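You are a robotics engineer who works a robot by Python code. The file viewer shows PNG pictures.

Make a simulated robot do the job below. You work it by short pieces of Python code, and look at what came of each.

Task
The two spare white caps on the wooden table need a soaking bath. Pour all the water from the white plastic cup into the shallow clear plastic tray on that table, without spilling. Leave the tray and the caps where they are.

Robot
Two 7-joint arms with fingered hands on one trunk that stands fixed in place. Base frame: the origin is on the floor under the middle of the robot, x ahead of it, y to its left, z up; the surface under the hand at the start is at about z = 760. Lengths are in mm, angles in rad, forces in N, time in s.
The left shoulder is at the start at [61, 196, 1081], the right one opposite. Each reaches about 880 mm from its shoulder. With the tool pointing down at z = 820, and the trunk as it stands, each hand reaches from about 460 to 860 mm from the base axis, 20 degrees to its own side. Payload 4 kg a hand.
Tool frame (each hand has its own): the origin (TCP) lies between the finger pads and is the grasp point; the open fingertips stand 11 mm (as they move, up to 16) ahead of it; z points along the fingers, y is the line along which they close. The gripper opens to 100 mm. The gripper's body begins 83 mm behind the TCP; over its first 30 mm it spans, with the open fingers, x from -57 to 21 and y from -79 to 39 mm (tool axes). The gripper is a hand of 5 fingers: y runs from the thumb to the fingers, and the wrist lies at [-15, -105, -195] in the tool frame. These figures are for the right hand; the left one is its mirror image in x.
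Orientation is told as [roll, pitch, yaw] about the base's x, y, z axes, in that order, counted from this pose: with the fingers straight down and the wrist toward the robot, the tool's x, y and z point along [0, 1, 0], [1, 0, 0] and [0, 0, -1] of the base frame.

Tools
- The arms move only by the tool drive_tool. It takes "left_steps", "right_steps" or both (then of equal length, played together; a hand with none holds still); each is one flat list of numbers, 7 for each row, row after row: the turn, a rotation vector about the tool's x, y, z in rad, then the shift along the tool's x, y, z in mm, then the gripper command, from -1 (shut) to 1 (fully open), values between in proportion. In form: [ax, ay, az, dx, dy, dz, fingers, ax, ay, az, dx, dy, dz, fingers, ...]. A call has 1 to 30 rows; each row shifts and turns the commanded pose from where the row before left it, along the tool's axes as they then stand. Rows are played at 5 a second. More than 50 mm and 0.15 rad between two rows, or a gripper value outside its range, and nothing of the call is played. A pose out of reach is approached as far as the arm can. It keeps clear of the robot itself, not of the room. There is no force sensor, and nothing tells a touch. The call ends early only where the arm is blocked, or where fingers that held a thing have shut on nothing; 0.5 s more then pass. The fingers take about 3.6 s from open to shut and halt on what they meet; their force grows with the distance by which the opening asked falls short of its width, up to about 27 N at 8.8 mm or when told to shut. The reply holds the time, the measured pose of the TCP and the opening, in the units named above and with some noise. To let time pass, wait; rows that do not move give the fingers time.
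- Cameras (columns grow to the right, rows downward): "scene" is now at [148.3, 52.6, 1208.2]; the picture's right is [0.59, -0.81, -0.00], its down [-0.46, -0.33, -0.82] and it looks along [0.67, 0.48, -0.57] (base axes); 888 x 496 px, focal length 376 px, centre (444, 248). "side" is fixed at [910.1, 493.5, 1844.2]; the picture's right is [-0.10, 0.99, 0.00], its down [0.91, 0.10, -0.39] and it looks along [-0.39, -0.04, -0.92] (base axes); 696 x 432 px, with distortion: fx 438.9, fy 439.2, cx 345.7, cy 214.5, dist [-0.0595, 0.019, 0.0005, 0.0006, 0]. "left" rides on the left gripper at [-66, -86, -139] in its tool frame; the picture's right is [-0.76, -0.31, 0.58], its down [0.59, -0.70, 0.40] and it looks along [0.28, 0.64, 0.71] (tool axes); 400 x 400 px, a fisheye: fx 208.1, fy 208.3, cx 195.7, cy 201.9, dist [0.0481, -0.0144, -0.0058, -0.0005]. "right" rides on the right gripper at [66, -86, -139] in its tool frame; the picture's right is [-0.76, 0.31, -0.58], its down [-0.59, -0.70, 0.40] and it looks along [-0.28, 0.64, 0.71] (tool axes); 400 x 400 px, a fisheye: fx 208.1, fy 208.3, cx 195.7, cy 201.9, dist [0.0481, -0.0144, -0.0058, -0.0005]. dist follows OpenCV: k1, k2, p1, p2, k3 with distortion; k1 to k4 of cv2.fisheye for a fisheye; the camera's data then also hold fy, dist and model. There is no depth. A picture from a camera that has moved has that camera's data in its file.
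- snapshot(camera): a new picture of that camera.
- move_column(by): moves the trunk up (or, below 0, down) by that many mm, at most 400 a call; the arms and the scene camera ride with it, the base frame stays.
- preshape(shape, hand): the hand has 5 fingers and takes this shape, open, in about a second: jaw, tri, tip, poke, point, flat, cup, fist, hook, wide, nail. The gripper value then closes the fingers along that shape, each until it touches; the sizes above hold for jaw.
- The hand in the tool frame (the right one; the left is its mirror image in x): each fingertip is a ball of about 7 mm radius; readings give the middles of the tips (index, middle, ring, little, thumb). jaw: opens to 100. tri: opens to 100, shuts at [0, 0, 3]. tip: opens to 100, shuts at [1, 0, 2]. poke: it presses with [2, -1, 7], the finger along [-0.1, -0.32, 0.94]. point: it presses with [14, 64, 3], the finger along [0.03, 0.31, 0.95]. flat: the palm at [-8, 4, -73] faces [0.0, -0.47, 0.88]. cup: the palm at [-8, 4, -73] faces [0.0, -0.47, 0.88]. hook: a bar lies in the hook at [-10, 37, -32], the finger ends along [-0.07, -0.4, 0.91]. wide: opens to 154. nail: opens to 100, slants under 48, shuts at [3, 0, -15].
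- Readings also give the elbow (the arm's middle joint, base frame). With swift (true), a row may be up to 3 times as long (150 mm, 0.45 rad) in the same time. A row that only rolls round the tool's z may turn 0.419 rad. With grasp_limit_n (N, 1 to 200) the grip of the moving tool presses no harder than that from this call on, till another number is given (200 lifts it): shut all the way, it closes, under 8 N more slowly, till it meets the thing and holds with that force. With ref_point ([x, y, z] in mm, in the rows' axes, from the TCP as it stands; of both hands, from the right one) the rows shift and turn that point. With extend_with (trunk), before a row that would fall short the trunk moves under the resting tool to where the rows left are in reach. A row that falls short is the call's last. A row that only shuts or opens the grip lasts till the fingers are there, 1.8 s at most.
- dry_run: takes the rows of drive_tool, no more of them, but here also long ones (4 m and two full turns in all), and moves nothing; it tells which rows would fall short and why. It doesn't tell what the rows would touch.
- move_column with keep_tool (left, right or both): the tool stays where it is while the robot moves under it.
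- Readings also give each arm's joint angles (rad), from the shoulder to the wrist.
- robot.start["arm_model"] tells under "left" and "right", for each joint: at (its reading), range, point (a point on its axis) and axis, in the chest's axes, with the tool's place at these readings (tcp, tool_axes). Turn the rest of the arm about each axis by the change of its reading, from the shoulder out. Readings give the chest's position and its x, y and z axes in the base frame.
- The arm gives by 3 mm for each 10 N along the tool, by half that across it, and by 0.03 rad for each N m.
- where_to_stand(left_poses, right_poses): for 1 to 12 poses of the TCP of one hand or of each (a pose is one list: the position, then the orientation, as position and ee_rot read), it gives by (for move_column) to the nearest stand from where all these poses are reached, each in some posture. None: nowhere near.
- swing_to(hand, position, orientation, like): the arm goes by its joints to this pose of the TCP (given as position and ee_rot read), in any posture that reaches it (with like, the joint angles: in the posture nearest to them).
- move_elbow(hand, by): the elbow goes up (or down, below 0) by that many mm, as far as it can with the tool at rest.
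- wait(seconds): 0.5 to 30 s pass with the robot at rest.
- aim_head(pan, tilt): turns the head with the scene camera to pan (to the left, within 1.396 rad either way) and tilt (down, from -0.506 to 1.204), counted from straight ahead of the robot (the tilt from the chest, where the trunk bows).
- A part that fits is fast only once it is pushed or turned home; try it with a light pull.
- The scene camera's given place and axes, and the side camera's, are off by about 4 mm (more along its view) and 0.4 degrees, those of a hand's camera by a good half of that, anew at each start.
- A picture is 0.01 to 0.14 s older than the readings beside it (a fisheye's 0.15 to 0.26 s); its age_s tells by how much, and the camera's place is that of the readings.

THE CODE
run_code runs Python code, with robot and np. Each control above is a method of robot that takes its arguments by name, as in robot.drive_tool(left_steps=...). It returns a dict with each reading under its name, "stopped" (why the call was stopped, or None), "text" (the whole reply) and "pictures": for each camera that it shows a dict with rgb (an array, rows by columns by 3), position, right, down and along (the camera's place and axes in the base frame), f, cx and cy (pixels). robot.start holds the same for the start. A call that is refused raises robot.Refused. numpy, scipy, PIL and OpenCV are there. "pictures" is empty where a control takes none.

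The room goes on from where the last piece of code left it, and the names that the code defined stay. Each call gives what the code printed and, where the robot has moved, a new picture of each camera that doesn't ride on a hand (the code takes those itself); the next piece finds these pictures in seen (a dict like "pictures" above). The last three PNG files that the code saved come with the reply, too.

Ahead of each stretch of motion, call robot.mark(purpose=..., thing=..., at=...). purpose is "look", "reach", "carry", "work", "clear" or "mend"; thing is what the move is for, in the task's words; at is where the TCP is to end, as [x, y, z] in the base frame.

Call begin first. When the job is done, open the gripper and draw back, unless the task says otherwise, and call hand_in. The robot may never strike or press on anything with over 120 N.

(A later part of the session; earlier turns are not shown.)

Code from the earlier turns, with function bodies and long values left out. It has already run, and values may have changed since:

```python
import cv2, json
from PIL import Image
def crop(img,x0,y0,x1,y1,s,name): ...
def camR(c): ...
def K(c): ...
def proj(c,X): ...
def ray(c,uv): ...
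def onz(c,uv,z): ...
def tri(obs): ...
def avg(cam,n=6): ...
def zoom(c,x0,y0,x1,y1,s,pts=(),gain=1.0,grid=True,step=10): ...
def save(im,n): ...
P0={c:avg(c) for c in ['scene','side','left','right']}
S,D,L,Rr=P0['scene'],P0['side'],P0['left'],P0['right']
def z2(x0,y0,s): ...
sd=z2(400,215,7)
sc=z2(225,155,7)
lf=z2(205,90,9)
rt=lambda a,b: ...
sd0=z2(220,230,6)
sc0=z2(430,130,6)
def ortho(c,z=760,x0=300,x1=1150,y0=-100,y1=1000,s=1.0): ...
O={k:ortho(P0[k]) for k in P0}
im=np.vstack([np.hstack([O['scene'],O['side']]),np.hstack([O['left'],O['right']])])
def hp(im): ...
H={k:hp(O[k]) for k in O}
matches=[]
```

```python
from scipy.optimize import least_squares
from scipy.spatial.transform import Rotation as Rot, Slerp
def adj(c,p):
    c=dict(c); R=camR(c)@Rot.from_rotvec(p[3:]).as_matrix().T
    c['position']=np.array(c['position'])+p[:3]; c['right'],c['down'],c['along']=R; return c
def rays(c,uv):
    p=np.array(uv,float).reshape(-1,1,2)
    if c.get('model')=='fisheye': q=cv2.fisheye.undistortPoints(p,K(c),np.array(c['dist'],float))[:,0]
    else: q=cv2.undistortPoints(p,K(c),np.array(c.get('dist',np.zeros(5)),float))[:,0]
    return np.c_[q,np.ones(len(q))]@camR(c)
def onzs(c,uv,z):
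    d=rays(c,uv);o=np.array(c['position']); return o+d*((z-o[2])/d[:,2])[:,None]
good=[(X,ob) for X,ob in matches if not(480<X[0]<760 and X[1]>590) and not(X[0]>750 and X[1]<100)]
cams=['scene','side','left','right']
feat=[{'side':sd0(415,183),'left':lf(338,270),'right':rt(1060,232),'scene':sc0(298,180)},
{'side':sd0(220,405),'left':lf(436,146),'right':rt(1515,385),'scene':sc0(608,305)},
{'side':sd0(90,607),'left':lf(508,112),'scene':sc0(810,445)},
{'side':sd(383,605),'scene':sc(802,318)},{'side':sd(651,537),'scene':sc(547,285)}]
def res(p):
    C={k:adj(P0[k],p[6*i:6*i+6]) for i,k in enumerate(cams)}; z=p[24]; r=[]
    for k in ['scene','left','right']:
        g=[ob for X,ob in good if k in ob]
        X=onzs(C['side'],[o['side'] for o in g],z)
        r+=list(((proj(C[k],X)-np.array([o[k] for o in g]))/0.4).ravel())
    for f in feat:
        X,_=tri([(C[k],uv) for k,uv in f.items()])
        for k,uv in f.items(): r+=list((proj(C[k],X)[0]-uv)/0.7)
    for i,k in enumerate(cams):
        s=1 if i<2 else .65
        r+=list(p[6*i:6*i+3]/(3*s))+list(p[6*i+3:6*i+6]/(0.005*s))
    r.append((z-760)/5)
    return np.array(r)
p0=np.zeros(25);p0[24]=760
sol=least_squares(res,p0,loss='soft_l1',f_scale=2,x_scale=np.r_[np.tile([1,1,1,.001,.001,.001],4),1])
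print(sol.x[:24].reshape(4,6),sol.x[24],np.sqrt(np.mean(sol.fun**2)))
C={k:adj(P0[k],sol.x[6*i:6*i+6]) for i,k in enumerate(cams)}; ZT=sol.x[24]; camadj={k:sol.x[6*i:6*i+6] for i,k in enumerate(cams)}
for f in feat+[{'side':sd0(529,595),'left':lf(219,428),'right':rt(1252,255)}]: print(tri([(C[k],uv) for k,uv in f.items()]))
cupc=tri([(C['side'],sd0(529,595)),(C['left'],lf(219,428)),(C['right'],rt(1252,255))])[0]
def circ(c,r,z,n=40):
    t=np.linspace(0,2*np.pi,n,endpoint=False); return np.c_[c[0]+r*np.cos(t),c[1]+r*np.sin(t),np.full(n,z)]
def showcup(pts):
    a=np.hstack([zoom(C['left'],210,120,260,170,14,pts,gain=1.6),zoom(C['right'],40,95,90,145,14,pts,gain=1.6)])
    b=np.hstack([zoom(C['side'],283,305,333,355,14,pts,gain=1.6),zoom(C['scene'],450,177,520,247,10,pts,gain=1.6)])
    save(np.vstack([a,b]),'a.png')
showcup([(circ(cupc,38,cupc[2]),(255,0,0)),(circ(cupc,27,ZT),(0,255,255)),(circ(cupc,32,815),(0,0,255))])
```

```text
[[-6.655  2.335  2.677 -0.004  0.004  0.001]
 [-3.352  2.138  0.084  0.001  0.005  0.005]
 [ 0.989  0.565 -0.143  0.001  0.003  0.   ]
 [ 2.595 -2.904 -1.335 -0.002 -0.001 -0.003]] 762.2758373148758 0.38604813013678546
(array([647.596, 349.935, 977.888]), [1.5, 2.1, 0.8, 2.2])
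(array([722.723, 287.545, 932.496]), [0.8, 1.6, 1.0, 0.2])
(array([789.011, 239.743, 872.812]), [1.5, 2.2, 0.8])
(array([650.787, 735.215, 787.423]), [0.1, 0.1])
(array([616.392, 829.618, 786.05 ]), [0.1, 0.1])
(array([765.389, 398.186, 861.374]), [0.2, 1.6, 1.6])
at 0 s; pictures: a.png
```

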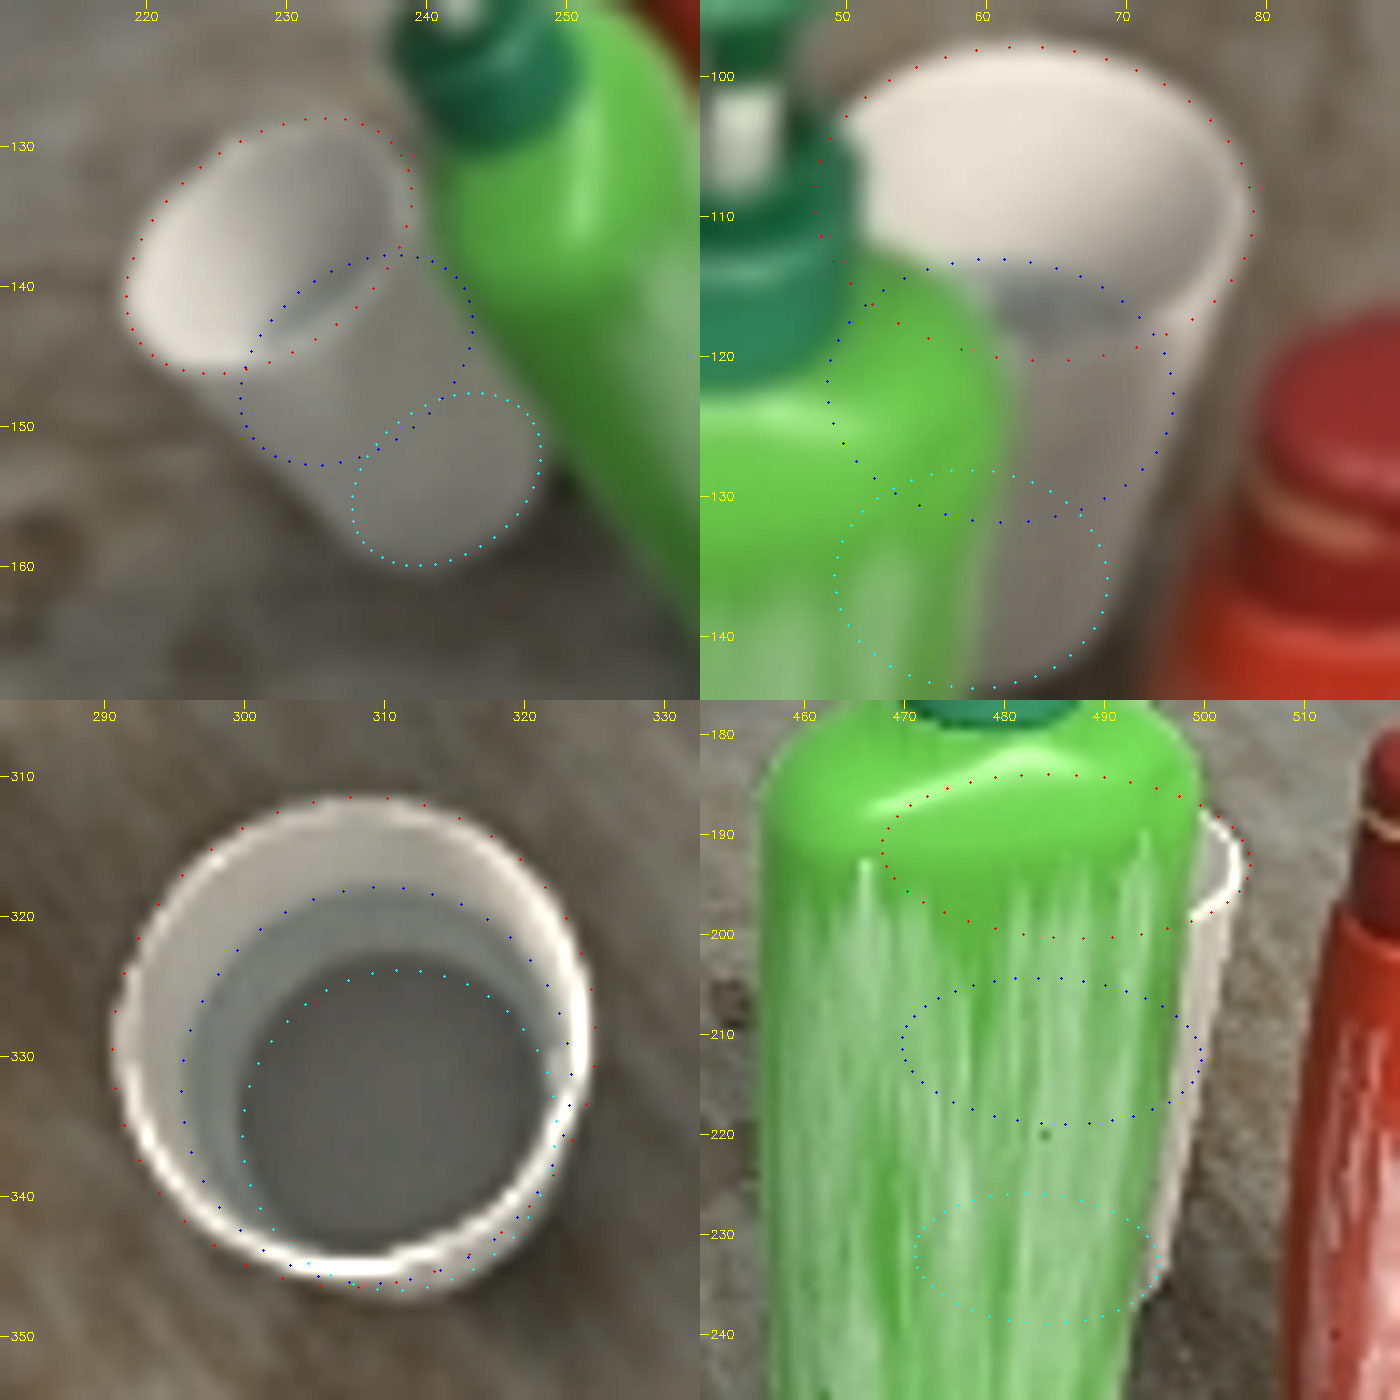

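```python
R0=np.array([[0,1,0],[1,0,0],[0,0,-1.]]).T
def e2R(e): return Rot.from_euler('xyz',e).as_matrix()@R0
def R2e(R): return Rot.from_matrix(R@R0.T).as_euler('xyz')
def pose(r): return e2R(r['left_ee_rot']),np.array(r['left_position'],float)
AM={k:np.array(v) for k,v in robot.start['arm_model']['left'].items()}
st=robot.start
def fk(q,r=None):
    r=r or st
    R=np.array(r['chest axes']).T.copy(); t=np.array(r['chest position'],float); pts=[];ax=[]
    for i in range(7):
        a=AM['axis'][i]/np.linalg.norm(AM['axis'][i]); p=AM['point'][i]
        pts.append(R@p+t); ax.append(R@a)
        Ri=Rot.from_rotvec(a*(q[i]-AM['at'][i])).as_matrix()
        t=t+R@(p-Ri@p); R=R@Ri
    return R@AM['tool_axes'].T,R@AM['tcp']+t,np.array(pts),np.array(ax)
def ik(q,R,p,r=None,n=60):
    q=np.array(q,float)
    for _ in range(n):
        Rc,pc,pts,ax=fk(q,r)
        e=np.r_[(p-pc)/300,Rot.from_matrix(R@Rc.T).as_rotvec()]
        if np.linalg.norm(e)<3e-4: break
        J=np.vstack([np.cross(ax,pc-pts).T/300,ax.T])
        q=np.clip(q+J.T@np.linalg.solve(J@J.T+1e-3*np.eye(6),e),AM['range'][:,0],AM['range'][:,1])
    return q,np.linalg.norm(e),pts
Z=np.array([0,0,1.])
def sideR(psi,th):
    psi,th=np.radians([psi,th]); h=np.array([np.cos(psi),np.sin(psi),0])
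    z=np.cos(th)*h-np.sin(th)*Z; x=-np.cos(th)*Z-np.sin(th)*h
    return np.c_[x,np.cross(z,x),z]
def rows(P0_,path,g):
    R,p=P0_; out=[]; g=np.broadcast_to(g,len(path))
    for (R1,p1),gi in zip(path,g):
        out+=list(Rot.from_matrix(R.T@R1).as_rotvec())+list(R.T@(p1-p))+[gi]; R,p=R1,p1
    return [float(v) for v in out]
def rowmax(rw):
    a=np.array(rw).reshape(-1,7); return len(a),np.linalg.norm(a[:,:3],axis=1).max(),np.linalg.norm(a[:,3:6],axis=1).max()
tc=[tri([(C['side'],sd(*a)),(C['scene'],sc(*b))])[0] for a,b in [((133,205),(680,508)),((768,158),(105,342)),((893,705),(535,124)),((213,765),(1053,232))]]
tc=np.array(tc); print(tc,tc.mean(0))
print('green ends',onz(C['side'],sd0(350,285),925),onz(C['side'],sd0(500,135),925),onz(C['side'],sd0(460,235),925))
Rg=sideR(-58,17); hg=np.array([np.cos(np.radians(-58)),np.sin(np.radians(-58)),0])
pg=np.array([cupc[0],cupc[1],830])+4*hg
ppre=pg-90*Rg[:,2]
Rs,ps=pose(st)
print('turn',np.linalg.norm(Rot.from_matrix(Rs.T@Rg).as_rotvec()))
def bez(P,t):
    P=[np.array(p,float) for p in P]
    while len(P)>1: P=[a*(1-t)+b*t for a,b in zip(P,P[1:])]
    return P[0]
def slerp(Ra,Rb,t): return Ra@Rot.from_rotvec(t*Rot.from_matrix(Ra.T@Rb).as_rotvec()).as_matrix()
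ss=lambda t:(lambda u:u*u*(3-2*u))(np.clip(t,0,1))
N=24
path1=[(slerp(Rs,Rg,ss(t)),bez([ps,ps+[190,20,-90],ppre-80*Rg[:,2]+[0,0,50],ppre],ss(t))) for t in np.arange(1,N+1)/N]
q=np.array(st['left_joint angles'])
for R,p in path1+[(Rg,pg)]:
    q,e,pts=ik(q,R,p); print(p.round(),q.round(2),round(e,3),'el',pts[3].round(),'wr',pts[5].round(),'cam',(p+R@[-66,-86,-139]).round())
qg=q
rw=rows((Rs,ps),path1+[(Rg,pg)],1);print(rowmax(rw))
print(robot.dry_run(left_steps=rw)['text'])
```

```text
[[522.513 637.788 810.156]
 [479.757 866.383 811.128]
 [672.294 903.804 808.462]
 [715.911 674.704 811.534]] [597.619 770.67  810.32 ]
green ends [673.457 324.979 925.   ] [611.448 370.299 925.   ] [650.656 361.471 925.   ]
turn 1.375666990447895
[ 316.  484. 1170.] [-0.3   1.5   1.53  1.87  1.68 -2.    0.26] 0.0 el [  65.  541. 1084.] wr [ 211.  500. 1364.] cam [ 230.  419. 1309.]
[ 325.  485. 1166.] [-0.31  1.49  1.51  1.86  1.67 -1.97  0.26] 0.0 el [  65.  541. 1083.] wr [ 218.  504. 1359.] cam [ 238.  422. 1306.]
[ 338.  487. 1159.] [-0.33  1.49  1.49  1.85  1.67 -1.92  0.27] 0.0 el [  65.  541. 1081.] wr [ 229.  509. 1351.] cam [ 251.  426. 1300.]
[ 355.  489. 1150.] [-0.35  1.48  1.46  1.83  1.66 -1.85  0.28] 0.0 el [  65.  541. 1079.] wr [ 244.  517. 1340.] cam [ 268.  432. 1292.]
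[ 377.  491. 1139.] [-0.38  1.48  1.42  1.8   1.66 -1.77  0.29] 0.0 el [  65.  541. 1077.] wr [ 262.  526. 1326.] cam [ 288.  440. 1282.]
[ 401.  494. 1125.] [-0.42  1.48  1.37  1.77  1.67 -1.67  0.3 ] 0.0 el [  66.  541. 1076.] wr [ 283.  537. 1308.] cam [ 311.  448. 1270.]
[ 428.  497. 1109.] [-0.45  1.48  1.32  1.73  1.68 -1.55  0.31] 0.0 el [  68.  541. 1076.] wr [ 306.  548. 1287.] cam [ 337.  458. 1255.]
[ 457.  500. 1091.] [-0.49  1.5   1.26  1.68  1.71 -1.43  0.32] 0.0 el [  71.  541. 1078.] wr [ 330.  559. 1263.] cam [ 363.  468. 1237.]
[ 486.  502. 1072.] [-0.54  1.52  1.19  1.62  1.76 -1.29  0.32] 0.0 el [  77.  541. 1082.] wr [ 354.  570. 1236.] cam [ 391.  479. 1218.]
[ 516.  505. 1051.] [-0.59  1.56  1.12  1.55  1.83 -1.15  0.31] 0.0 el [  86.  540. 1088.] wr [ 378.  581. 1207.] cam [ 418.  490. 1197.]
[ 545.  507. 1029.] [-0.66  1.6   1.05  1.48  1.93 -1.    0.28] 0.0 el [  99.  539. 1095.] wr [ 402.  590. 1177.] cam [ 445.  500. 1174.]
[ 574.  508. 1007.] [-0.73  1.66  1.    1.4   2.09 -0.86  0.22] 0.0 el [ 115.  536. 1103.] wr [ 424.  598. 1145.] cam [ 470.  509. 1150.]
[600. 508. 986.] [-0.84  1.72  0.96  1.31  2.29 -0.74  0.12] 0.0 el [ 135.  532. 1109.] wr [ 445.  604. 1113.] cam [ 493.  516. 1125.]
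[625. 507. 965.] [-0.97  1.79  0.97  1.23  2.51 -0.66 -0.  ] 0.0 el [ 158.  526. 1109.] wr [ 464.  607. 1081.] cam [ 514.  523. 1101.]
[646. 505. 945.] [-1.12  1.85  1.02  1.14  2.73 -0.61 -0.13] 0.0 el [ 179.  520. 1102.] wr [ 480.  609. 1050.] cam [ 532.  527. 1078.]
[665. 501. 927.] [-1.15  1.9   1.06  1.07  2.86 -0.58 -0.24] 0.168 el [ 196.  513. 1103.] wr [ 496.  607. 1057.] cam [ 548.  530. 1055.]
[681. 497. 910.] [-1.15  1.91  1.16  1.06  2.86 -0.54 -0.29] 0.431 el [ 199.  512. 1107.] wr [ 503.  603. 1086.] cam [ 560.  531. 1034.]
[693. 492. 896.] [-1.15  1.89  1.25  1.09  2.86 -0.49 -0.34] 0.653 el [ 195.  513. 1109.] wr [ 502.  597. 1108.] cam [ 570.  530. 1016.]
[703. 486. 884.] [-1.15  1.86  1.32  1.15  2.86 -0.41 -0.4 ] 0.86 el [ 186.  517. 1108.] wr [ 496.  589. 1127.] cam [577. 529. 999.]
[711. 481. 874.] [-1.15  2.52 -1.41  0.57 -2.86  2.01 -3.  ] 2.054 el [ 330.  405. 1139.] wr [ 471.  678. 1057.] cam [582. 526. 985.]
[716. 476. 866.] [-1.15  2.52 -1.45  0.64 -2.86  2.01 -3.  ] 2.115 el [ 330.  405. 1139.] wr [ 502.  667. 1087.] cam [585. 523. 975.]
[719. 472. 861.] [-1.15  2.54 -1.42  0.67 -2.86  2.01 -3.  ] 2.131 el [ 330.  404. 1139.] wr [ 503.  665. 1082.] cam [587. 521. 967.]
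[721. 469. 857.] [-1.15  2.55 -1.4   0.7  -2.86  2.01 -3.  ] 2.141 el [ 331.  404. 1138.] wr [ 504.  664. 1080.] cam [588. 519. 962.]
[722. 468. 856.] [-1.15  2.56 -1.4   0.71 -2.86  2.01 -3.  ] 2.144 el [ 331.  404. 1138.] wr [ 504.  664. 1079.] cam [589. 519. 960.]
[768. 395. 830.] [-1.15  2.57  0.15  1.43 -2.35  2.01 -3.  ] 2.889 el [ 345.  386. 1130.] wr [202. 271. 871.] cam [634. 446. 934.]
(25, np.float64(0.08578016100738482), np.float64(90.00000000000001))
left hand would fall short: row 16, 17, 18, 19, 20, 21, 22, 23, 24, 25 (row 16: joint 1, 5 at its end (1 is at the shoulder); short by 11.0 mm and 0.035 rad; another posture of the arm reaches the last pose; with extend_with the robot looks for a place from which the rows are in reach)
left fingertips at the last pose, as now bent (base frame): [[815.0, 421.0, 836.0], [816.0, 423.0, 819.0], [813.0, 431.0, 803.0], [795.0, 449.0, 795.0], [720.0, 360.0, 830.0]]
at 0 s; pictures: scene, side
```

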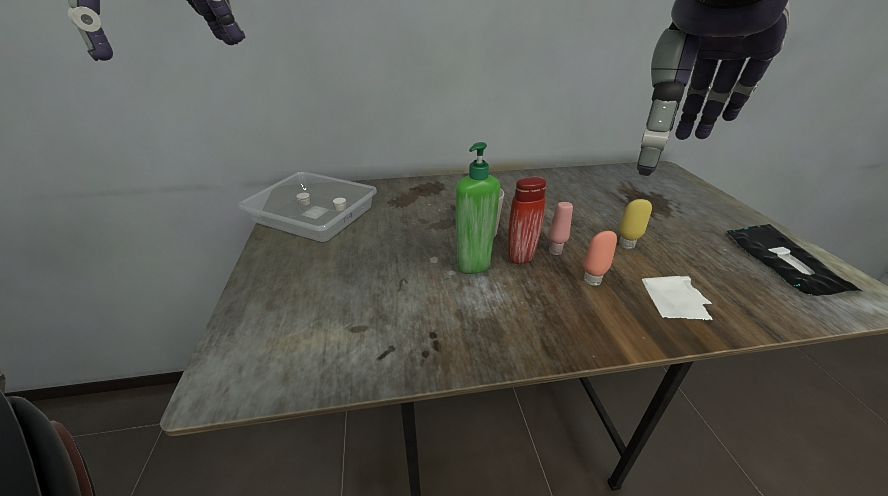

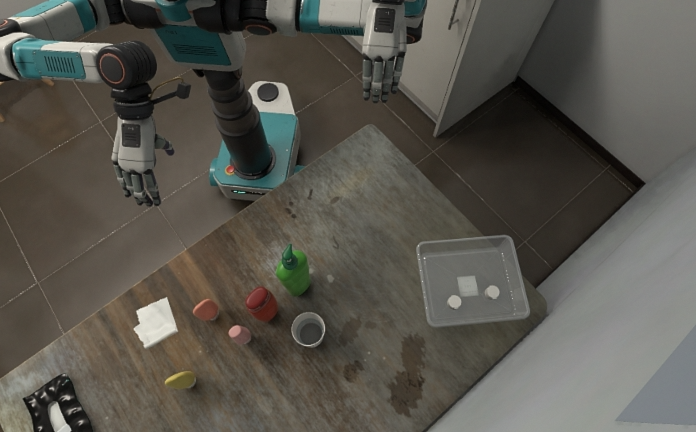

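```python
rng=np.random.default_rng(0); sols=[]
for i in range(250):
    q,e,pts=ik(rng.uniform(AM['range'][:,0],AM['range'][:,1]),Rg,pg,n=80)
    if e<1e-3: sols.append((q,pts))
sols.sort(key=lambda s:s[0][2])
for q,pts in sols[::2]: print(q.round(2),'el',pts[3].round(),'wr',pts[5].round())
print(fk(st['left_joint angles'])[2])
```

```text
[ 1.68  0.74 -2.57  0.78 -1.79 -0.67 -0.96] el [ 326.  416. 1048.] wr [577. 501. 873.]
[ 1.68  0.74 -2.57  0.78  1.35  0.67  2.18] el [ 326.  416. 1048.] wr [577. 501. 873.]
[ 1.68  0.74 -2.57  0.78 -1.79 -0.67 -0.96] el [ 326.  416. 1048.] wr [577. 501. 873.]
[ 1.68  0.74 -2.57  0.78 -1.79 -0.67 -0.96] el [ 326.  416. 1048.] wr [577. 501. 873.]
[ 1.67  0.75 -2.53  0.78 -1.83 -0.66 -0.96] el [ 324.  418. 1046.] wr [577. 501. 873.]
[ 1.64  0.78 -2.4   0.78 -1.94 -0.62 -0.94] el [ 318.  424. 1040.] wr [577. 501. 873.]
[ 1.64  0.78 -2.39  0.78 -1.96 -0.62 -0.93] el [ 317.  425. 1039.] wr [577. 501. 873.]
[ 1.62  0.79 -2.34  0.78  1.14  0.6   2.22] el [ 315.  427. 1036.] wr [577. 501. 873.]
[ 1.61  0.8  -2.3   0.78  1.1   0.59  2.23] el [ 313.  428. 1034.] wr [577. 501. 873.]
[ 1.59  0.81 -2.26  0.78 -2.09 -0.58 -0.9 ] el [ 311.  430. 1032.] wr [577. 501. 873.]
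[ 1.58  0.82 -2.21  0.78  1.01  0.56  2.26] el [ 309.  431. 1029.] wr [577. 501. 873.]
[ 1.57  0.82 -2.19  0.78  0.99  0.56  2.26] el [ 308.  432. 1028.] wr [577. 501. 873.]
[ 1.56  0.83 -2.16  0.78 -2.18 -0.55 -0.87] el [ 307.  433. 1026.] wr [577. 501. 873.]
[ 1.52  0.85 -2.04  0.78 -2.31 -0.52 -0.82] el [ 302.  436. 1019.] wr [577. 501. 873.]
[ 1.5   0.85 -2.    0.78 -2.35 -0.51 -0.81] el [ 301.  437. 1017.] wr [577. 501. 873.]
[ 1.49  0.85 -1.96  0.78  0.75  0.51  2.35] el [ 299.  437. 1014.] wr [577. 501. 873.]
[ 1.47  0.86 -1.92  0.78 -2.44 -0.5  -0.77] el [ 298.  438. 1012.] wr [577. 501. 873.]
[ 1.44  0.87 -1.85  0.78 -2.52 -0.48 -0.73] el [ 295.  439. 1007.] wr [577. 501. 873.]
[ 1.42  0.87 -1.8   0.78  0.57  0.48  2.43] el [ 294.  440. 1004.] wr [577. 501. 873.]
[ 1.41  0.87 -1.78  0.78 -2.6  -0.47 -0.7 ] el [ 293.  440. 1003.] wr [577. 501. 873.]
[ 1.37  0.87 -1.67  0.78 -2.72 -0.46 -0.64] el [290. 441. 996.] wr [577. 501. 873.]
[ 1.35  0.87 -1.62  0.78  0.35  0.45  2.54] el [288. 441. 992.] wr [577. 501. 873.]
[ 1.33  0.88 -1.59  0.78 -2.83 -0.45 -0.58] el [288. 441. 991.] wr [577. 501. 873.]
[ 1.33  0.88 -1.57  0.78 -2.85 -0.45 -0.57] el [287. 441. 989.] wr [577. 501. 873.]
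[ 1.32  0.88 -1.56  0.78 -2.86 -0.45 -0.57] el [287. 441. 989.] wr [577. 501. 873.]
[ 1.32  0.88 -1.56  0.78 -2.86 -0.45 -0.57] el [287. 441. 989.] wr [577. 501. 873.]
[ 1.28  0.87 -1.47  0.78  0.16  0.44  2.63] el [285. 441. 982.] wr [577. 501. 873.]
[ 1.22  0.87 -1.31  0.78 -0.04  0.44  2.74] el [281. 439. 972.] wr [577. 501. 873.]
[ 1.19  0.86 -1.24  0.78 -0.14  0.44  2.79] el [280. 438. 967.] wr [577. 501. 873.]
[ 1.15  0.85 -1.13  0.78  2.86 -0.45 -0.28] el [278. 436. 959.] wr [577. 501. 873.]
[ 1.15  0.85 -1.13  0.78  2.86 -0.45 -0.28] el [278. 436. 959.] wr [577. 501. 873.]
[ 1.15  0.85 -1.13  0.78  2.86 -0.45 -0.28] el [278. 436. 959.] wr [577. 501. 873.]
[ 1.12  0.84 -1.06  0.78 -0.37  0.46  2.91] el [277. 435. 954.] wr [577. 501. 873.]
[ 1.1   0.83 -0.99  0.78  2.68 -0.46 -0.19] el [276. 433. 950.] wr [577. 501. 873.]
[ 1.07  0.82 -0.92  0.78  2.59 -0.47 -0.14] el [275. 431. 944.] wr [577. 501. 873.]
[ 1.07  0.82 -0.91  0.78 -0.56  0.48  3.  ] el [275. 430. 944.] wr [577. 501. 873.]
[ 1.06  0.81 -0.89  0.78  2.55 -0.48 -0.12] el [275. 430. 942.] wr [577. 501. 873.]
[ 0.99  0.77 -0.68  0.78  2.29 -0.53 -0.01] el [274. 421. 927.] wr [577. 501. 873.]
[ 0.93  0.68 -0.38  0.78  1.95 -0.62  0.09] el [276. 404. 907.] wr [577. 501. 873.]
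[ 0.91  0.65 -0.28  0.78  1.85 -0.65  0.11] el [278. 397. 901.] wr [577. 501. 873.]
[ 0.9   0.58 -0.1   0.78  1.66 -0.73  0.13] el [282. 382. 891.] wr [577. 501. 873.]
[ 0.9   0.55 -0.01  0.78  1.58 -0.76  0.14] el [285. 375. 888.] wr [577. 501. 873.]
[ 0.92  0.42  0.3   0.78  1.27 -0.9   0.11] el [300. 345. 880.] wr [577. 501. 873.]
[ 0.93  0.4   0.37  0.78  1.21 -0.93  0.1 ] el [303. 339. 880.] wr [577. 501. 873.]
[ 0.95  0.35  0.47  0.78  1.11 -0.97  0.07] el [310. 329. 881.] wr [577. 501. 873.]
[ 0.95  0.35  0.48  0.78  1.11 -0.97  0.07] el [310. 328. 881.] wr [577. 501. 873.]
[ 0.99  0.28  0.67  0.78  0.94 -1.05  0.02] el [322. 311. 885.] wr [577. 501. 873.]
[ 1.01  0.27  0.73  0.78  0.88 -1.07 -0.  ] el [326. 307. 888.] wr [577. 501. 873.]
[ 1.04  0.24  0.82  0.78  0.8  -1.1  -0.03] el [332. 299. 892.] wr [577. 501. 873.]
[ 1.13  0.17  1.09  0.78 -2.59  1.18  3.  ] el [349. 282. 910.] wr [577. 501. 873.]
[ 1.13  0.17  1.09  0.78 -2.59  1.18  3.  ] el [349. 282. 910.] wr [577. 501. 873.]
[ 1.16  0.16  1.17  0.78 -2.65  1.19  2.97] el [353. 279. 916.] wr [577. 501. 873.]
[ 1.17  0.16  1.18  0.78  0.48 -1.2  -0.18] el [354. 278. 917.] wr [577. 501. 873.]
[ 1.19  0.15  1.23  0.78  0.43 -1.21 -0.2 ] el [357. 276. 922.] wr [577. 501. 873.]
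[ 1.22  0.14  1.31  0.78  0.36 -1.22 -0.23] el [362. 273. 929.] wr [577. 501. 873.]
[ 1.26  0.13  1.41  0.78 -2.86  1.23  2.87] el [366. 272. 938.] wr [577. 501. 873.]
[ 1.26  0.13  1.41  0.78 -2.86  1.23  2.87] el [366. 272. 938.] wr [577. 501. 873.]
[ 1.26  0.13  1.41  0.78 -2.86  1.23  2.87] el [366. 272. 938.] wr [577. 501. 873.]
[ 1.26  0.13  1.41  0.78 -2.86  1.23  2.87] el [366. 272. 938.] wr [577. 501. 873.]
[ 1.28  0.13  1.46  0.78  0.23 -1.24 -0.3 ] el [369. 271. 943.] wr [577. 501. 873.]
[ 1.37  0.13  1.67  0.78  0.05 -1.25 -0.4 ] el [378. 270. 965.] wr [577. 501. 873.]
[1.51 0.17 2.03 0.78 2.86 1.23 2.57] el [ 386.  281. 1002.] wr [577. 501. 873.]
[1.51 0.17 2.03 0.78 2.86 1.23 2.57] el [ 386.  281. 1002.] wr [577. 501. 873.]
[1.54 0.19 2.11 0.78 2.79 1.22 2.54] el [ 387.  286. 1010.] wr [577. 501. 873.]
[1.55 0.19 2.14 0.78 2.76 1.22 2.52] el [ 387.  287. 1012.] wr [577. 501. 873.]
[1.68 0.31 2.55 0.78 2.4  1.12 2.35] el [ 382.  318. 1046.] wr [577. 501. 873.]
[ 1.68  0.32  2.57  0.78 -0.76 -1.11 -0.79] el [ 382.  320. 1047.] wr [577. 501. 873.]
[ 1.68  0.32  2.57  0.78 -0.76 -1.11 -0.79] el [ 382.  320. 1047.] wr [577. 501. 873.]
[1.68 0.32 2.57 0.78 2.38 1.11 2.35] el [ 382.  320. 1047.] wr [577. 501. 873.]
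[1.68 0.32 2.57 0.78 2.38 1.11 2.35] el [ 382.  320. 1047.] wr [577. 501. 873.]
[[  61.692  125.708 1080.171]
 [  61.656  196.708 1080.157]
 [  58.573  299.403 1073.66 ]
 [  65.256  541.213 1085.398]
 [ 113.505  547.818 1179.395]
 [ 209.257  499.126 1366.135]
 [ 242.336  499.169 1322.177]]
at 0 s; pictures: none, as the robot has not moved
```

```python
qA=ik([1.45,0.86,-1.85,0.78,0.63,0.48,2.41],Rg,pg)[0]; print(qA)
q0=np.array(st['left_joint angles'])
for pe in [pg-130*Rg[:,2]+[0,0,40], np.array([670,510,950.])]:
    qe,e,_=ik(qA,Rg,pe); print('end',pe,qe,e)
    for t in np.linspace(0,1,13):
        R,p,pts,_=fk(q0+(qe-q0)*t); d=(pe-ps)/np.linalg.norm(pe-ps)
        print(p.round(),'dev',round(np.linalg.norm(np.cross(p-ps,d))),'el',pts[3].round(),'wr',pts[5].round(),'cam',(p+R@[-66,-86,-139]).round(),'th',(p+R@[0,-60,0]).round(),'z',R[:,2].round(2),'x',R[:,0].round(2))
save(np.hstack([zoom(C['side'],80,20,220,220,5,gain=1.5),zoom(C['side'],320,0,460,200,5,gain=1.5)]),'a.png')
```

```text
[ 1.443  0.865 -1.852  0.781  0.628  0.485  2.405]
end [701.63  500.223 908.008] [ 1.677  1.121 -2.033  0.892  0.449  0.62   2.624] 0.00027952847228702174
[ 314.  484. 1171.] dev 0 el [  65.  541. 1085.] wr [ 209.  499. 1366.] cam [ 228.  418. 1310.] th [ 254.  484. 1171.] z [-0.  0. -1.] x [-0.  1.  0.]
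[ 379.  506. 1154.] dev 30 el [  69.  541. 1071.] wr [ 250.  533. 1333.] cam [ 294.  450. 1298.] th [ 321.  491. 1150.] z [ 0.12 -0.2  -0.97] x [-0.23  0.95 -0.22]
[ 442.  535. 1131.] dev 60 el [  77.  540. 1057.] wr [ 291.  562. 1291.] cam [ 356.  486. 1277.] th [ 390.  506. 1126.] z [ 0.27 -0.33 -0.9 ] x [-0.4   0.81 -0.42]
[ 501.  564. 1100.] dev 87 el [  88.  538. 1043.] wr [ 332.  583. 1243.] cam [ 411.  521. 1246.] th [ 456.  525. 1096.] z [ 0.42 -0.4  -0.81] x [-0.51  0.64 -0.58]
[ 554.  590. 1066.] dev 109 el [ 102.  535. 1031.] wr [ 371.  595. 1191.] cam [ 458.  549. 1208.] th [ 517.  543. 1063.] z [ 0.56 -0.41 -0.72] x [-0.55  0.47 -0.7 ]
[ 601.  608. 1031.] dev 122 el [ 118.  531. 1021.] wr [ 407.  598. 1138.] cam [ 497.  566. 1167.] th [ 571.  556. 1030.] z [ 0.68 -0.39 -0.62] x [-0.53  0.33 -0.78]
[ 642.  615. 1000.] dev 125 el [ 137.  527. 1014.] wr [ 439.  594. 1087.] cam [ 528.  572. 1127.] th [616. 561. 999.] z [ 0.77 -0.36 -0.52] x [-0.46  0.24 -0.85]
[676. 609. 975.] dev 118 el [ 156.  521. 1011.] wr [ 466.  586. 1041.] cam [ 551.  568. 1091.] th [652. 554. 973.] z [ 0.83 -0.36 -0.43] x [-0.38  0.2  -0.9 ]
[704. 592. 956.] dev 102 el [ 175.  515. 1013.] wr [ 487.  578. 1002.] cam [ 566.  558. 1061.] th [677. 539. 953.] z [ 0.85 -0.4  -0.34] x [-0.28  0.19 -0.94]
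[722. 567. 943.] dev 78 el [ 193.  509. 1018.] wr [501. 574. 971.] cam [ 574.  547. 1036.] th [691. 516. 938.] z [ 0.84 -0.48 -0.27] x [-0.19  0.2  -0.96]
[728. 539. 931.] dev 51 el [ 210.  503. 1028.] wr [510. 576. 951.] cam [ 576.  540. 1019.] th [691. 492. 925.] z [ 0.77 -0.59 -0.23] x [-0.12  0.22 -0.97]
[722. 514. 919.] dev 24 el [ 224.  498. 1043.] wr [513. 586. 944.] cam [ 573.  541. 1010.] th [677. 474. 915.] z [ 0.66 -0.71 -0.24] x [-0.11  0.23 -0.97]
[702. 500. 908.] dev 0 el [ 235.  494. 1061.] wr [511. 606. 951.] cam [ 568.  551. 1012.] th [651. 468. 908.] z [ 0.51 -0.81 -0.29] x [-0.15  0.25 -0.96]
end [670. 510. 950.] [ 1.82   1.267 -2.041  1.072  0.245  0.563  2.767] 6.738843848846689e-05
[ 314.  484. 1171.] dev 0 el [  65.  541. 1085.] wr [ 209.  499. 1366.] cam [ 228.  418. 1310.] th [ 254.  484. 1171.] z [-0.  0. -1.] x [-0.  1.  0.]
[ 379.  504. 1161.] dev 30 el [  71.  541. 1076.] wr [ 248.  525. 1339.] cam [ 293.  443. 1302.] th [ 321.  488. 1156.] z [ 0.13 -0.17 -0.98] x [-0.24  0.95 -0.2 ]
[ 441.  530. 1147.] dev 61 el [  78.  541. 1066.] wr [ 287.  546. 1306.] cam [ 353.  473. 1289.] th [ 389.  501. 1139.] z [ 0.29 -0.28 -0.91] x [-0.41  0.83 -0.39]
[ 498.  559. 1129.] dev 89 el [  88.  539. 1057.] wr [ 325.  563. 1268.] cam [ 406.  503. 1268.] th [ 454.  519. 1121.] z [ 0.46 -0.33 -0.83] x [-0.51  0.67 -0.54]
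[ 549.  586. 1110.] dev 113 el [ 100.  538. 1049.] wr [ 361.  573. 1227.] cam [ 449.  528. 1243.] th [ 514.  538. 1102.] z [ 0.6  -0.32 -0.73] x [-0.53  0.52 -0.67]
[ 594.  605. 1091.] dev 130 el [ 113.  535. 1043.] wr [ 394.  578. 1185.] cam [ 484.  545. 1216.] th [ 565.  553. 1083.] z [ 0.73 -0.3  -0.62] x [-0.49  0.4  -0.77]
[ 632.  613. 1074.] dev 139 el [ 127.  533. 1039.] wr [ 424.  579. 1144.] cam [ 511.  553. 1187.] th [ 608.  559. 1065.] z [ 0.82 -0.28 -0.5 ] x [-0.41  0.33 -0.85]
[ 664.  610. 1060.] dev 137 el [ 141.  529. 1039.] wr [ 449.  577. 1105.] cam [ 530.  554. 1159.] th [ 640.  555. 1050.] z [ 0.87 -0.3  -0.39] x [-0.3  0.3 -0.9]
[ 688.  595. 1046.] dev 125 el [ 155.  526. 1041.] wr [ 468.  576. 1069.] cam [ 541.  549. 1132.] th [ 662.  541. 1034.] z [ 0.88 -0.36 -0.3 ] x [-0.2   0.29 -0.94]
[ 702.  571. 1029.] dev 105 el [ 167.  523. 1047.] wr [ 481.  577. 1039.] cam [ 547.  544. 1107.] th [ 672.  521. 1017.] z [ 0.86 -0.46 -0.23] x [-0.1   0.29 -0.95]
[ 706.  544. 1008.] dev 76 el [ 178.  520. 1055.] wr [ 487.  583. 1016.] cam [ 547.  542. 1085.] th [668. 499. 997.] z [ 0.78 -0.59 -0.21] x [-0.05  0.28 -0.96]
[695. 521. 981.] dev 41 el [ 186.  518. 1067.] wr [ 487.  596. 1000.] cam [ 543.  547. 1067.] th [650. 482. 974.] z [ 0.66 -0.71 -0.24] x [-0.06  0.26 -0.96]
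[670. 510. 950.] dev 0 el [ 191.  516. 1081.] wr [480. 616. 993.] cam [ 537.  561. 1054.] th [619. 478. 950.] z [ 0.51 -0.81 -0.29] x [-0.15  0.25 -0.96]
at 0 s; pictures: a.png
```

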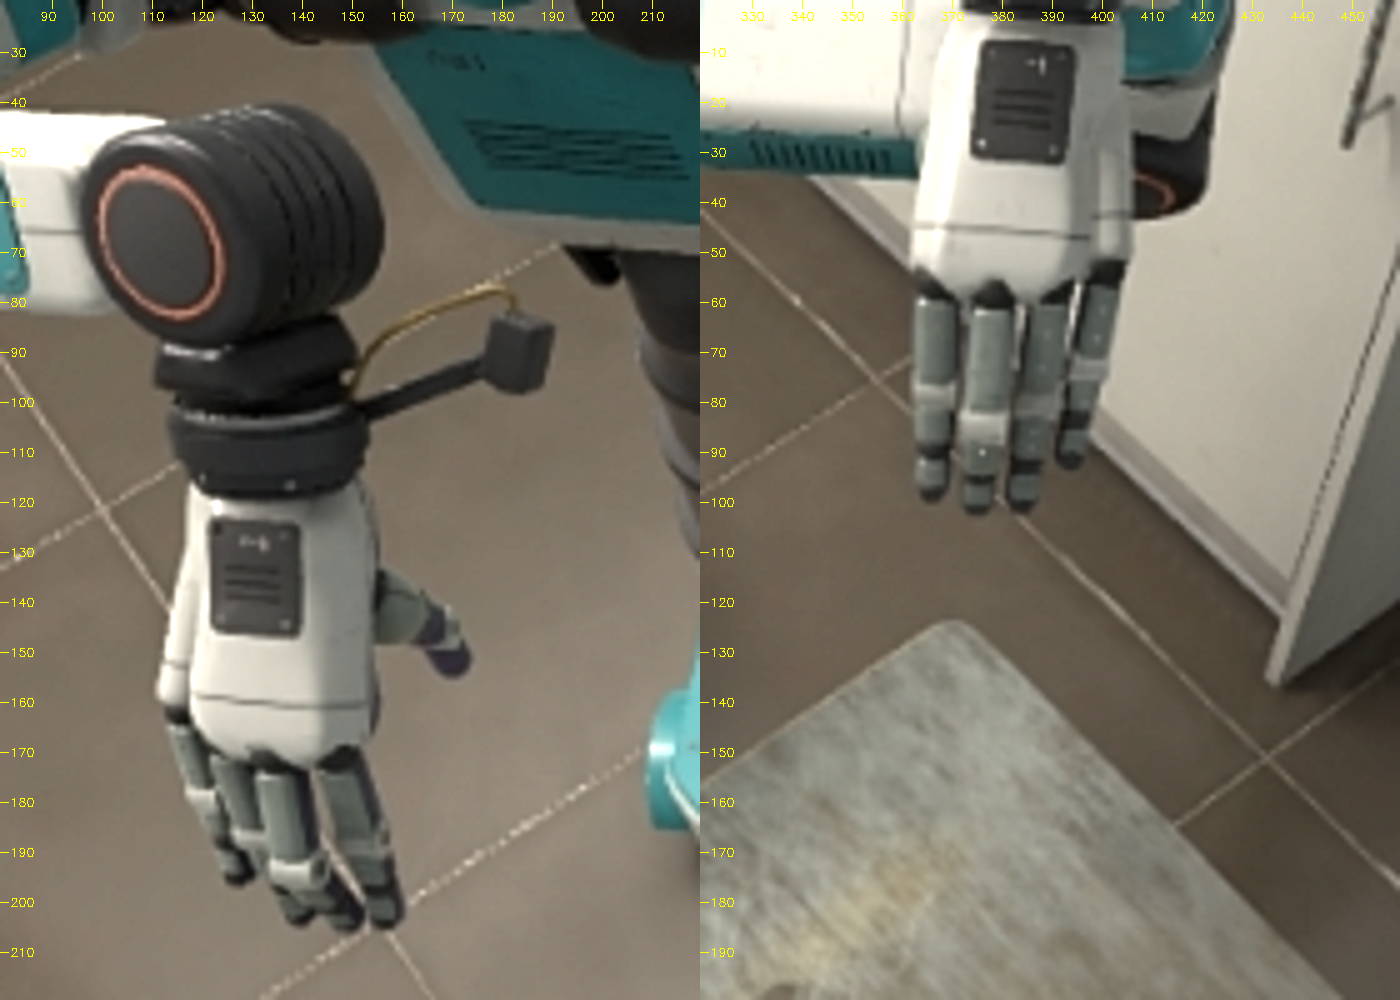

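```python
Rz=lambda d:Rot.from_euler('z',d,degrees=True).as_matrix()
dirv=lambda d:np.array([np.cos(np.radians(d)),np.sin(np.radians(d)),0])
HS={'thumbtip':([0,-42,3],10),'thumbkn':([-5,-55,-45],14),'thumbbase':([-5,-45,-100],24),'index':([-6,42,2],9),'idxkn':([-14,30,-65],14),'little':([43,38,-15],9),'litkn':([48,20,-70],13),'heel':([45,-35,-115],20),'flange':([15,-65,-155],42),'wrist':([15,-105,-195],58),'cam':([-70,-92,-146],25)}
CH=99.5
def cup_pts(): return np.vstack([circ([0,0],37.5,0),circ([0,0],28.5,-CH)])   # cup frame: origin rim centre, axes = base at start
def tool_from_cup(Rc,pc,G): return Rc@G[0],pc+Rc@G[1]
G=(Rg,pg-cupc)
def pourpose(phi,lip,dyaw,pd0):
    p0=dirv(pd0); Rc=Rz(dyaw)@Rot.from_rotvec(np.cross(Z,p0)*np.radians(phi)).as_matrix()
    return Rc,np.array(lip)-Rc@(37*p0)
for dyaw,pd0 in [(35,-103),(42,-103),(50,-103),(42,-113)]:
    print('---',dyaw,pd0)
    q=qA.copy(); Rc1,pc1=pourpose(0,[585,770,935],dyaw,pd0)
    for t in np.linspace(0,1,21):
        R,p=tool_from_cup(Rz(dyaw*t),bez([cupc,cupc+[0,20,90],pc1+[90,-130,0],pc1],t),G); q,e,pts=ik(q,R,p)
        if round(t*20)%5==0: print('carry',p.round(),q.round(2),round(e,3))
    for phi in range(0,121,5):
        Rc,pc=pourpose(phi,[585,770,0],dyaw,pd0); R,p=tool_from_cup(Rc,pc,G)
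        lows={k:(p+R@v[0])[2]-v[1] for k,v in HS.items()}; lows['cup']=(cup_pts()@Rc.T+pc)[:,2].min()
        k=min(lows,key=lows.get); zl=825-lows[k]
        q,e,pts=ik(q,R,p+[0,0,zl])
        if phi%15==0: print(phi,'lip z',round(zl),k,q.round(2),round(e,3),'el',pts[3].round(),'wr',pts[5].round())
```

```text
--- 35 -103
carry [768. 395. 830.] [ 1.44  0.86 -1.85  0.78  0.63  0.49  2.4 ] 0.0
carry [750. 449. 879.] [ 1.52  1.05 -1.8   1.02  0.66  0.27  2.36] 0.0
carry [705. 557. 901.] [ 1.58  1.21 -1.86  1.02  0.64  0.28  2.43] 0.0
carry [643. 687. 905.] [ 1.59  1.28 -1.96  0.79  0.6   0.44  2.58] 0.0
carry [575. 803. 904.] [ 1.48  1.16 -2.35  0.28  0.97  0.72  2.73] 0.028
0 lip z 924 cup [ 1.52  1.14 -2.57  0.32  1.23  0.75  2.66] 0.054 el [219. 489. 986.] wr [360. 769. 936.]
15 lip z 919 cup [ 1.44  1.1  -2.57  0.16  1.14  0.71  2.58] 0.0 el [ 218.  496. 1010.] wr [360. 775. 954.]
30 lip z 907 cup [-1.15  1.69  1.84  0.8   2.86 -0.21 -1.03] 0.519 el [ 109.  538. 1081.] wr [ 352.  741. 1053.]
45 lip z 889 cup [-0.92  1.66  0.64  0.98  2.15 -0.03  0.25] 0.429 el [  92.  540. 1077.] wr [ 357.  714. 1047.]
60 lip z 867 cup [ 0.76  1.32 -0.68  0.8   2.4  -0.09 -0.65] 0.0 el [ 140.  525. 1011.] wr [379. 728. 955.]
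75 lip z 842 cup [ 0.75  1.34 -0.78  0.9   2.32  0.09 -0.75] 0.0 el [ 136.  526. 1012.] wr [388. 705. 937.]
90 lip z 833 thumbtip [ 0.84  1.37 -0.97  0.99  2.4   0.26 -0.99] 0.0 el [ 135.  528. 1020.] wr [398. 682. 927.]
105 lip z 825 cup [ 0.87  1.36 -1.04  1.06  2.39  0.4  -1.22] 0.0 el [ 137.  527. 1019.] wr [407. 660. 914.]
120 lip z 843 cam [ 0.91  1.38 -1.09  1.14  2.41  0.51 -1.5 ] 0.0 el [ 136.  528. 1024.] wr [415. 640. 919.]
--- 42 -103
carry [768. 395. 830.] [ 1.44  0.86 -1.85  0.78  0.63  0.49  2.4 ] 0.0
carry [750. 449. 879.] [ 1.48  1.07 -1.73  1.06  0.7   0.21  2.29] 0.0
carry [703. 557. 901.] [ 1.47  1.25 -1.68  1.1   0.73  0.16  2.28] 0.0
carry [640. 685. 905.] [ 1.51  1.35 -1.78  0.95  0.7   0.25  2.41] 0.0
carry [571. 801. 904.] [ 1.47  1.35 -1.87  0.66  0.69  0.38  2.57] 0.0
0 lip z 924 cup [ 1.42  1.33 -1.85  0.63  0.74  0.4   2.54] 0.0 el [ 165.  523. 1041.] wr [358. 753. 936.]
15 lip z 919 cup [ 1.48  1.38 -1.83  0.72  0.64  0.26  2.32] 0.0 el [ 152.  528. 1051.] wr [361. 747. 954.]
30 lip z 907 cup [ 1.44  1.41 -1.7   0.8   0.63  0.12  2.  ] 0.0 el [ 142.  531. 1054.] wr [367. 737. 964.]
45 lip z 889 cup [ 0.93  1.41 -1.01  0.89  0.62 -0.04  1.57] 0.0 el [ 131.  531. 1035.] wr [376. 722. 964.]
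60 lip z 867 cup [ 0.61  1.35 -0.54  0.96  0.22 -0.17  1.56] 0.0 el [ 126.  528. 1010.] wr [386. 703. 955.]
75 lip z 842 cup [ 0.51  1.28 -0.38  1.01 -0.1  -0.27  1.53] 0.0 el [127. 522. 988.] wr [398. 682. 937.]
90 lip z 833 thumbtip [ 0.49  1.25 -0.37  1.07 -0.31 -0.37  1.45] 0.0 el [129. 519. 979.] wr [410. 660. 927.]
105 lip z 825 cup [ 0.51  1.22 -0.4   1.1  -0.48 -0.46  1.35] 0.0 el [134. 515. 971.] wr [422. 639. 914.]
120 lip z 843 cam [ 0.55  1.24 -0.47  1.16 -0.56 -0.55  1.18] 0.0 el [136. 517. 976.] wr [432. 620. 919.]
--- 50 -103
carry [768. 395. 830.] [ 1.44  0.86 -1.85  0.78  0.63  0.49  2.4 ] 0.0
carry [749. 448. 879.] [ 1.41  1.09 -1.61  1.1   0.74  0.14  2.2 ] 0.0
carry [701. 555. 901.] [ 1.15  1.26 -1.22  1.19  0.79 -0.01  2.08] 0.0
carry [636. 683. 905.] [ 0.88  1.37 -0.95  1.1   0.8   0.01  2.12] 0.0
carry [567. 799. 904.] [ 0.75  1.42 -0.87  0.91  0.86  0.05  2.15] 0.0
0 lip z 924 cup [ 0.73  1.4  -0.84  0.89  0.86  0.07  2.13] 0.0 el [ 124.  531. 1023.] wr [363. 722. 936.]
15 lip z 919 cup [ 0.57  1.39 -0.58  0.94  0.71 -0.07  1.95] 0.0 el [ 116.  532. 1021.] wr [367. 717. 954.]
30 lip z 907 cup [ 0.5   1.38 -0.44  0.99  0.46 -0.19  1.89] 0.0 el [ 114.  532. 1018.] wr [374. 707. 964.]
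45 lip z 889 cup [ 0.48  1.37 -0.41  1.04  0.25 -0.3   1.82] 0.0 el [ 115.  530. 1013.] wr [385. 693. 964.]
60 lip z 867 cup [ 0.5   1.34 -0.42  1.07  0.05 -0.4   1.73] 0.0 el [ 120.  528. 1005.] wr [397. 676. 955.]
75 lip z 842 cup [ 0.54  1.29 -0.46  1.09 -0.13 -0.49  1.63] 0.0 el [128. 523. 992.] wr [412. 657. 937.]
90 lip z 833 thumbtip [ 0.59  1.26 -0.52  1.12 -0.27 -0.59  1.48] 0.0 el [137. 519. 985.] wr [427. 637. 927.]
105 lip z 825 cup [ 0.64  1.23 -0.58  1.13 -0.39 -0.67  1.33] 0.0 el [147. 514. 977.] wr [441. 617. 914.]
120 lip z 843 cam [ 0.7   1.22 -0.65  1.16 -0.46 -0.74  1.12] 0.0 el [154. 513. 979.] wr [454. 600. 919.]
--- 42 -113
carry [768. 395. 830.] [ 1.44  0.86 -1.85  0.78  0.63  0.49  2.4 ] 0.0
carry [751. 449. 879.] [ 1.48  1.07 -1.73  1.05  0.7   0.22  2.29] 0.0
carry [706. 558. 901.] [ 1.49  1.23 -1.7   1.08  0.72  0.17  2.3 ] 0.0
carry [645. 688. 905.] [ 1.53  1.33 -1.82  0.92  0.69  0.26  2.43] 0.0
carry [577. 804. 904.] [ 1.47  1.31 -1.91  0.59  0.68  0.41  2.61] 0.0
0 lip z 924 cup [ 1.42  1.29 -1.89  0.55  0.73  0.43  2.59] 0.0 el [ 177.  518. 1036.] wr [364. 755. 936.]
15 lip z 919 cup [ 1.41  1.33 -1.78  0.63  0.75  0.33  2.23] 0.0 el [ 166.  523. 1042.] wr [366. 751. 945.]
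30 lip z 907 cup [ 1.3   1.36 -1.57  0.7   0.89  0.24  1.75] 0.0 el [ 156.  526. 1039.] wr [369. 743. 946.]
45 lip z 889 cup [ 1.08  1.36 -1.27  0.77  1.2   0.2   1.09] 0.0 el [ 147.  527. 1029.] wr [372. 732. 938.]
60 lip z 867 cup [ 0.91  1.35 -1.07  0.82  1.55  0.24  0.43] 0.0 el [ 142.  526. 1018.] wr [377. 719. 923.]
75 lip z 845 thumbtip [ 0.85  1.34 -1.04  0.86  1.73  0.34 -0.  ] 0.0 el [ 142.  524. 1010.] wr [382. 704. 904.]
90 lip z 836 thumbtip [ 0.83  1.34 -1.04  0.91  1.82  0.44 -0.34] 0.0 el [ 140.  525. 1009.] wr [387. 690. 894.]
105 lip z 844 cam [ 0.83  1.36 -1.05  0.99  1.87  0.51 -0.65] 0.0 el [ 136.  526. 1013.] wr [392. 676. 897.]
120 lip z 865 cam [ 0.84  1.39 -1.06  1.07  1.88  0.55 -0.94] 0.0 el [ 130.  529. 1022.] wr [396. 664. 910.]
at 0 s; pictures: none, as the robot has not moved
```

```python
pe=pg-130*Rg[:,2]+[0,0,30]
qe,e,pts=ik([1.5,1.15,-1.8,0.9,0.3,0.6,2.55],Rg,pe); print(qe,e,pts[3])
robot.mark(purpose='reach',thing='white plastic cup',at=pg.round(1).tolist())
r=robot.swing_to(hand='left',position=pe.tolist(),orientation=R2e(Rg).tolist(),like=qe.tolist())
print(r['text']); print(pe,R2e(Rg))
L1=avg('left',4)
def adjhand(c):
    # carry the start's mount correction along with the hand
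    A=camR(c).T@camR(P0['left']); p=camadj['left']; return adj(c,np.r_[A@p[:3],A@p[3:]])
pts=[(circ(cupc,37.5,cupc[2]),(255,0,0)),(circ(cupc,28.5,ZT),(0,255,255))]
save(zoom(L1,0,0,400,400,3,pts,gain=1.4,step=20),'a.png')
```

```text
[ 1.544  1.126 -1.825  0.872  0.304  0.612  2.68 ] 9.598626446369442e-06 [ 232.019  494.013 1043.97 ]
clock: 6.0
left_position: [701.6, 500.3, 896.3]
left_ee_rot: [-1.276, -0.001, 0.558]
left_finger_gap: 99.7
left_shape: jaw
left_fingertips: [[-5.8, 55.6, -0.3], [11.2, 56.7, 3.9], [26.9, 57.8, -0.3], [43.1, 52.9, -20.9], [0.3, -58.0, 3.2]]
left_joint angles: [1.536, 1.126, -1.813, 0.867, 0.304, 0.614, 2.677]
left_elbow: [232.9, 493.6, 1044.4]
right_position: [542.6, 90.6, 1092.6]
right_ee_rot: [0.0, 0.0, 0.001]
right_finger_gap: 99.9
right_shape: jaw
right_fingertips: [[6.6, 55.1, -0.2], [-11.0, 57.1, 3.5], [-27.9, 56.9, -0.2], [-42.8, 52.6, -21.0], [0.4, -58.1, 3.1]]
right_joint angles: [2.142, 0.185, -1.484, 1.583, -1.778, 1.62, -1.759]
right_elbow: [371.7, -231.8, 1223.7]
trunk travel left (down, up): [-280.0, 467.0]
chest position: [42.4, 0.7, 1082.7]
chest axes: [[0.9904, 0.0, -0.1384], [-0.0001, 1.0, -0.0002], [0.1384, 0.0002, 0.9904]]
head pan, tilt: [0.625, 0.602]
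[701.63  500.223 898.008] [-1.274  0.     0.559]
at 6 s; pictures: scene, side, a.png
```

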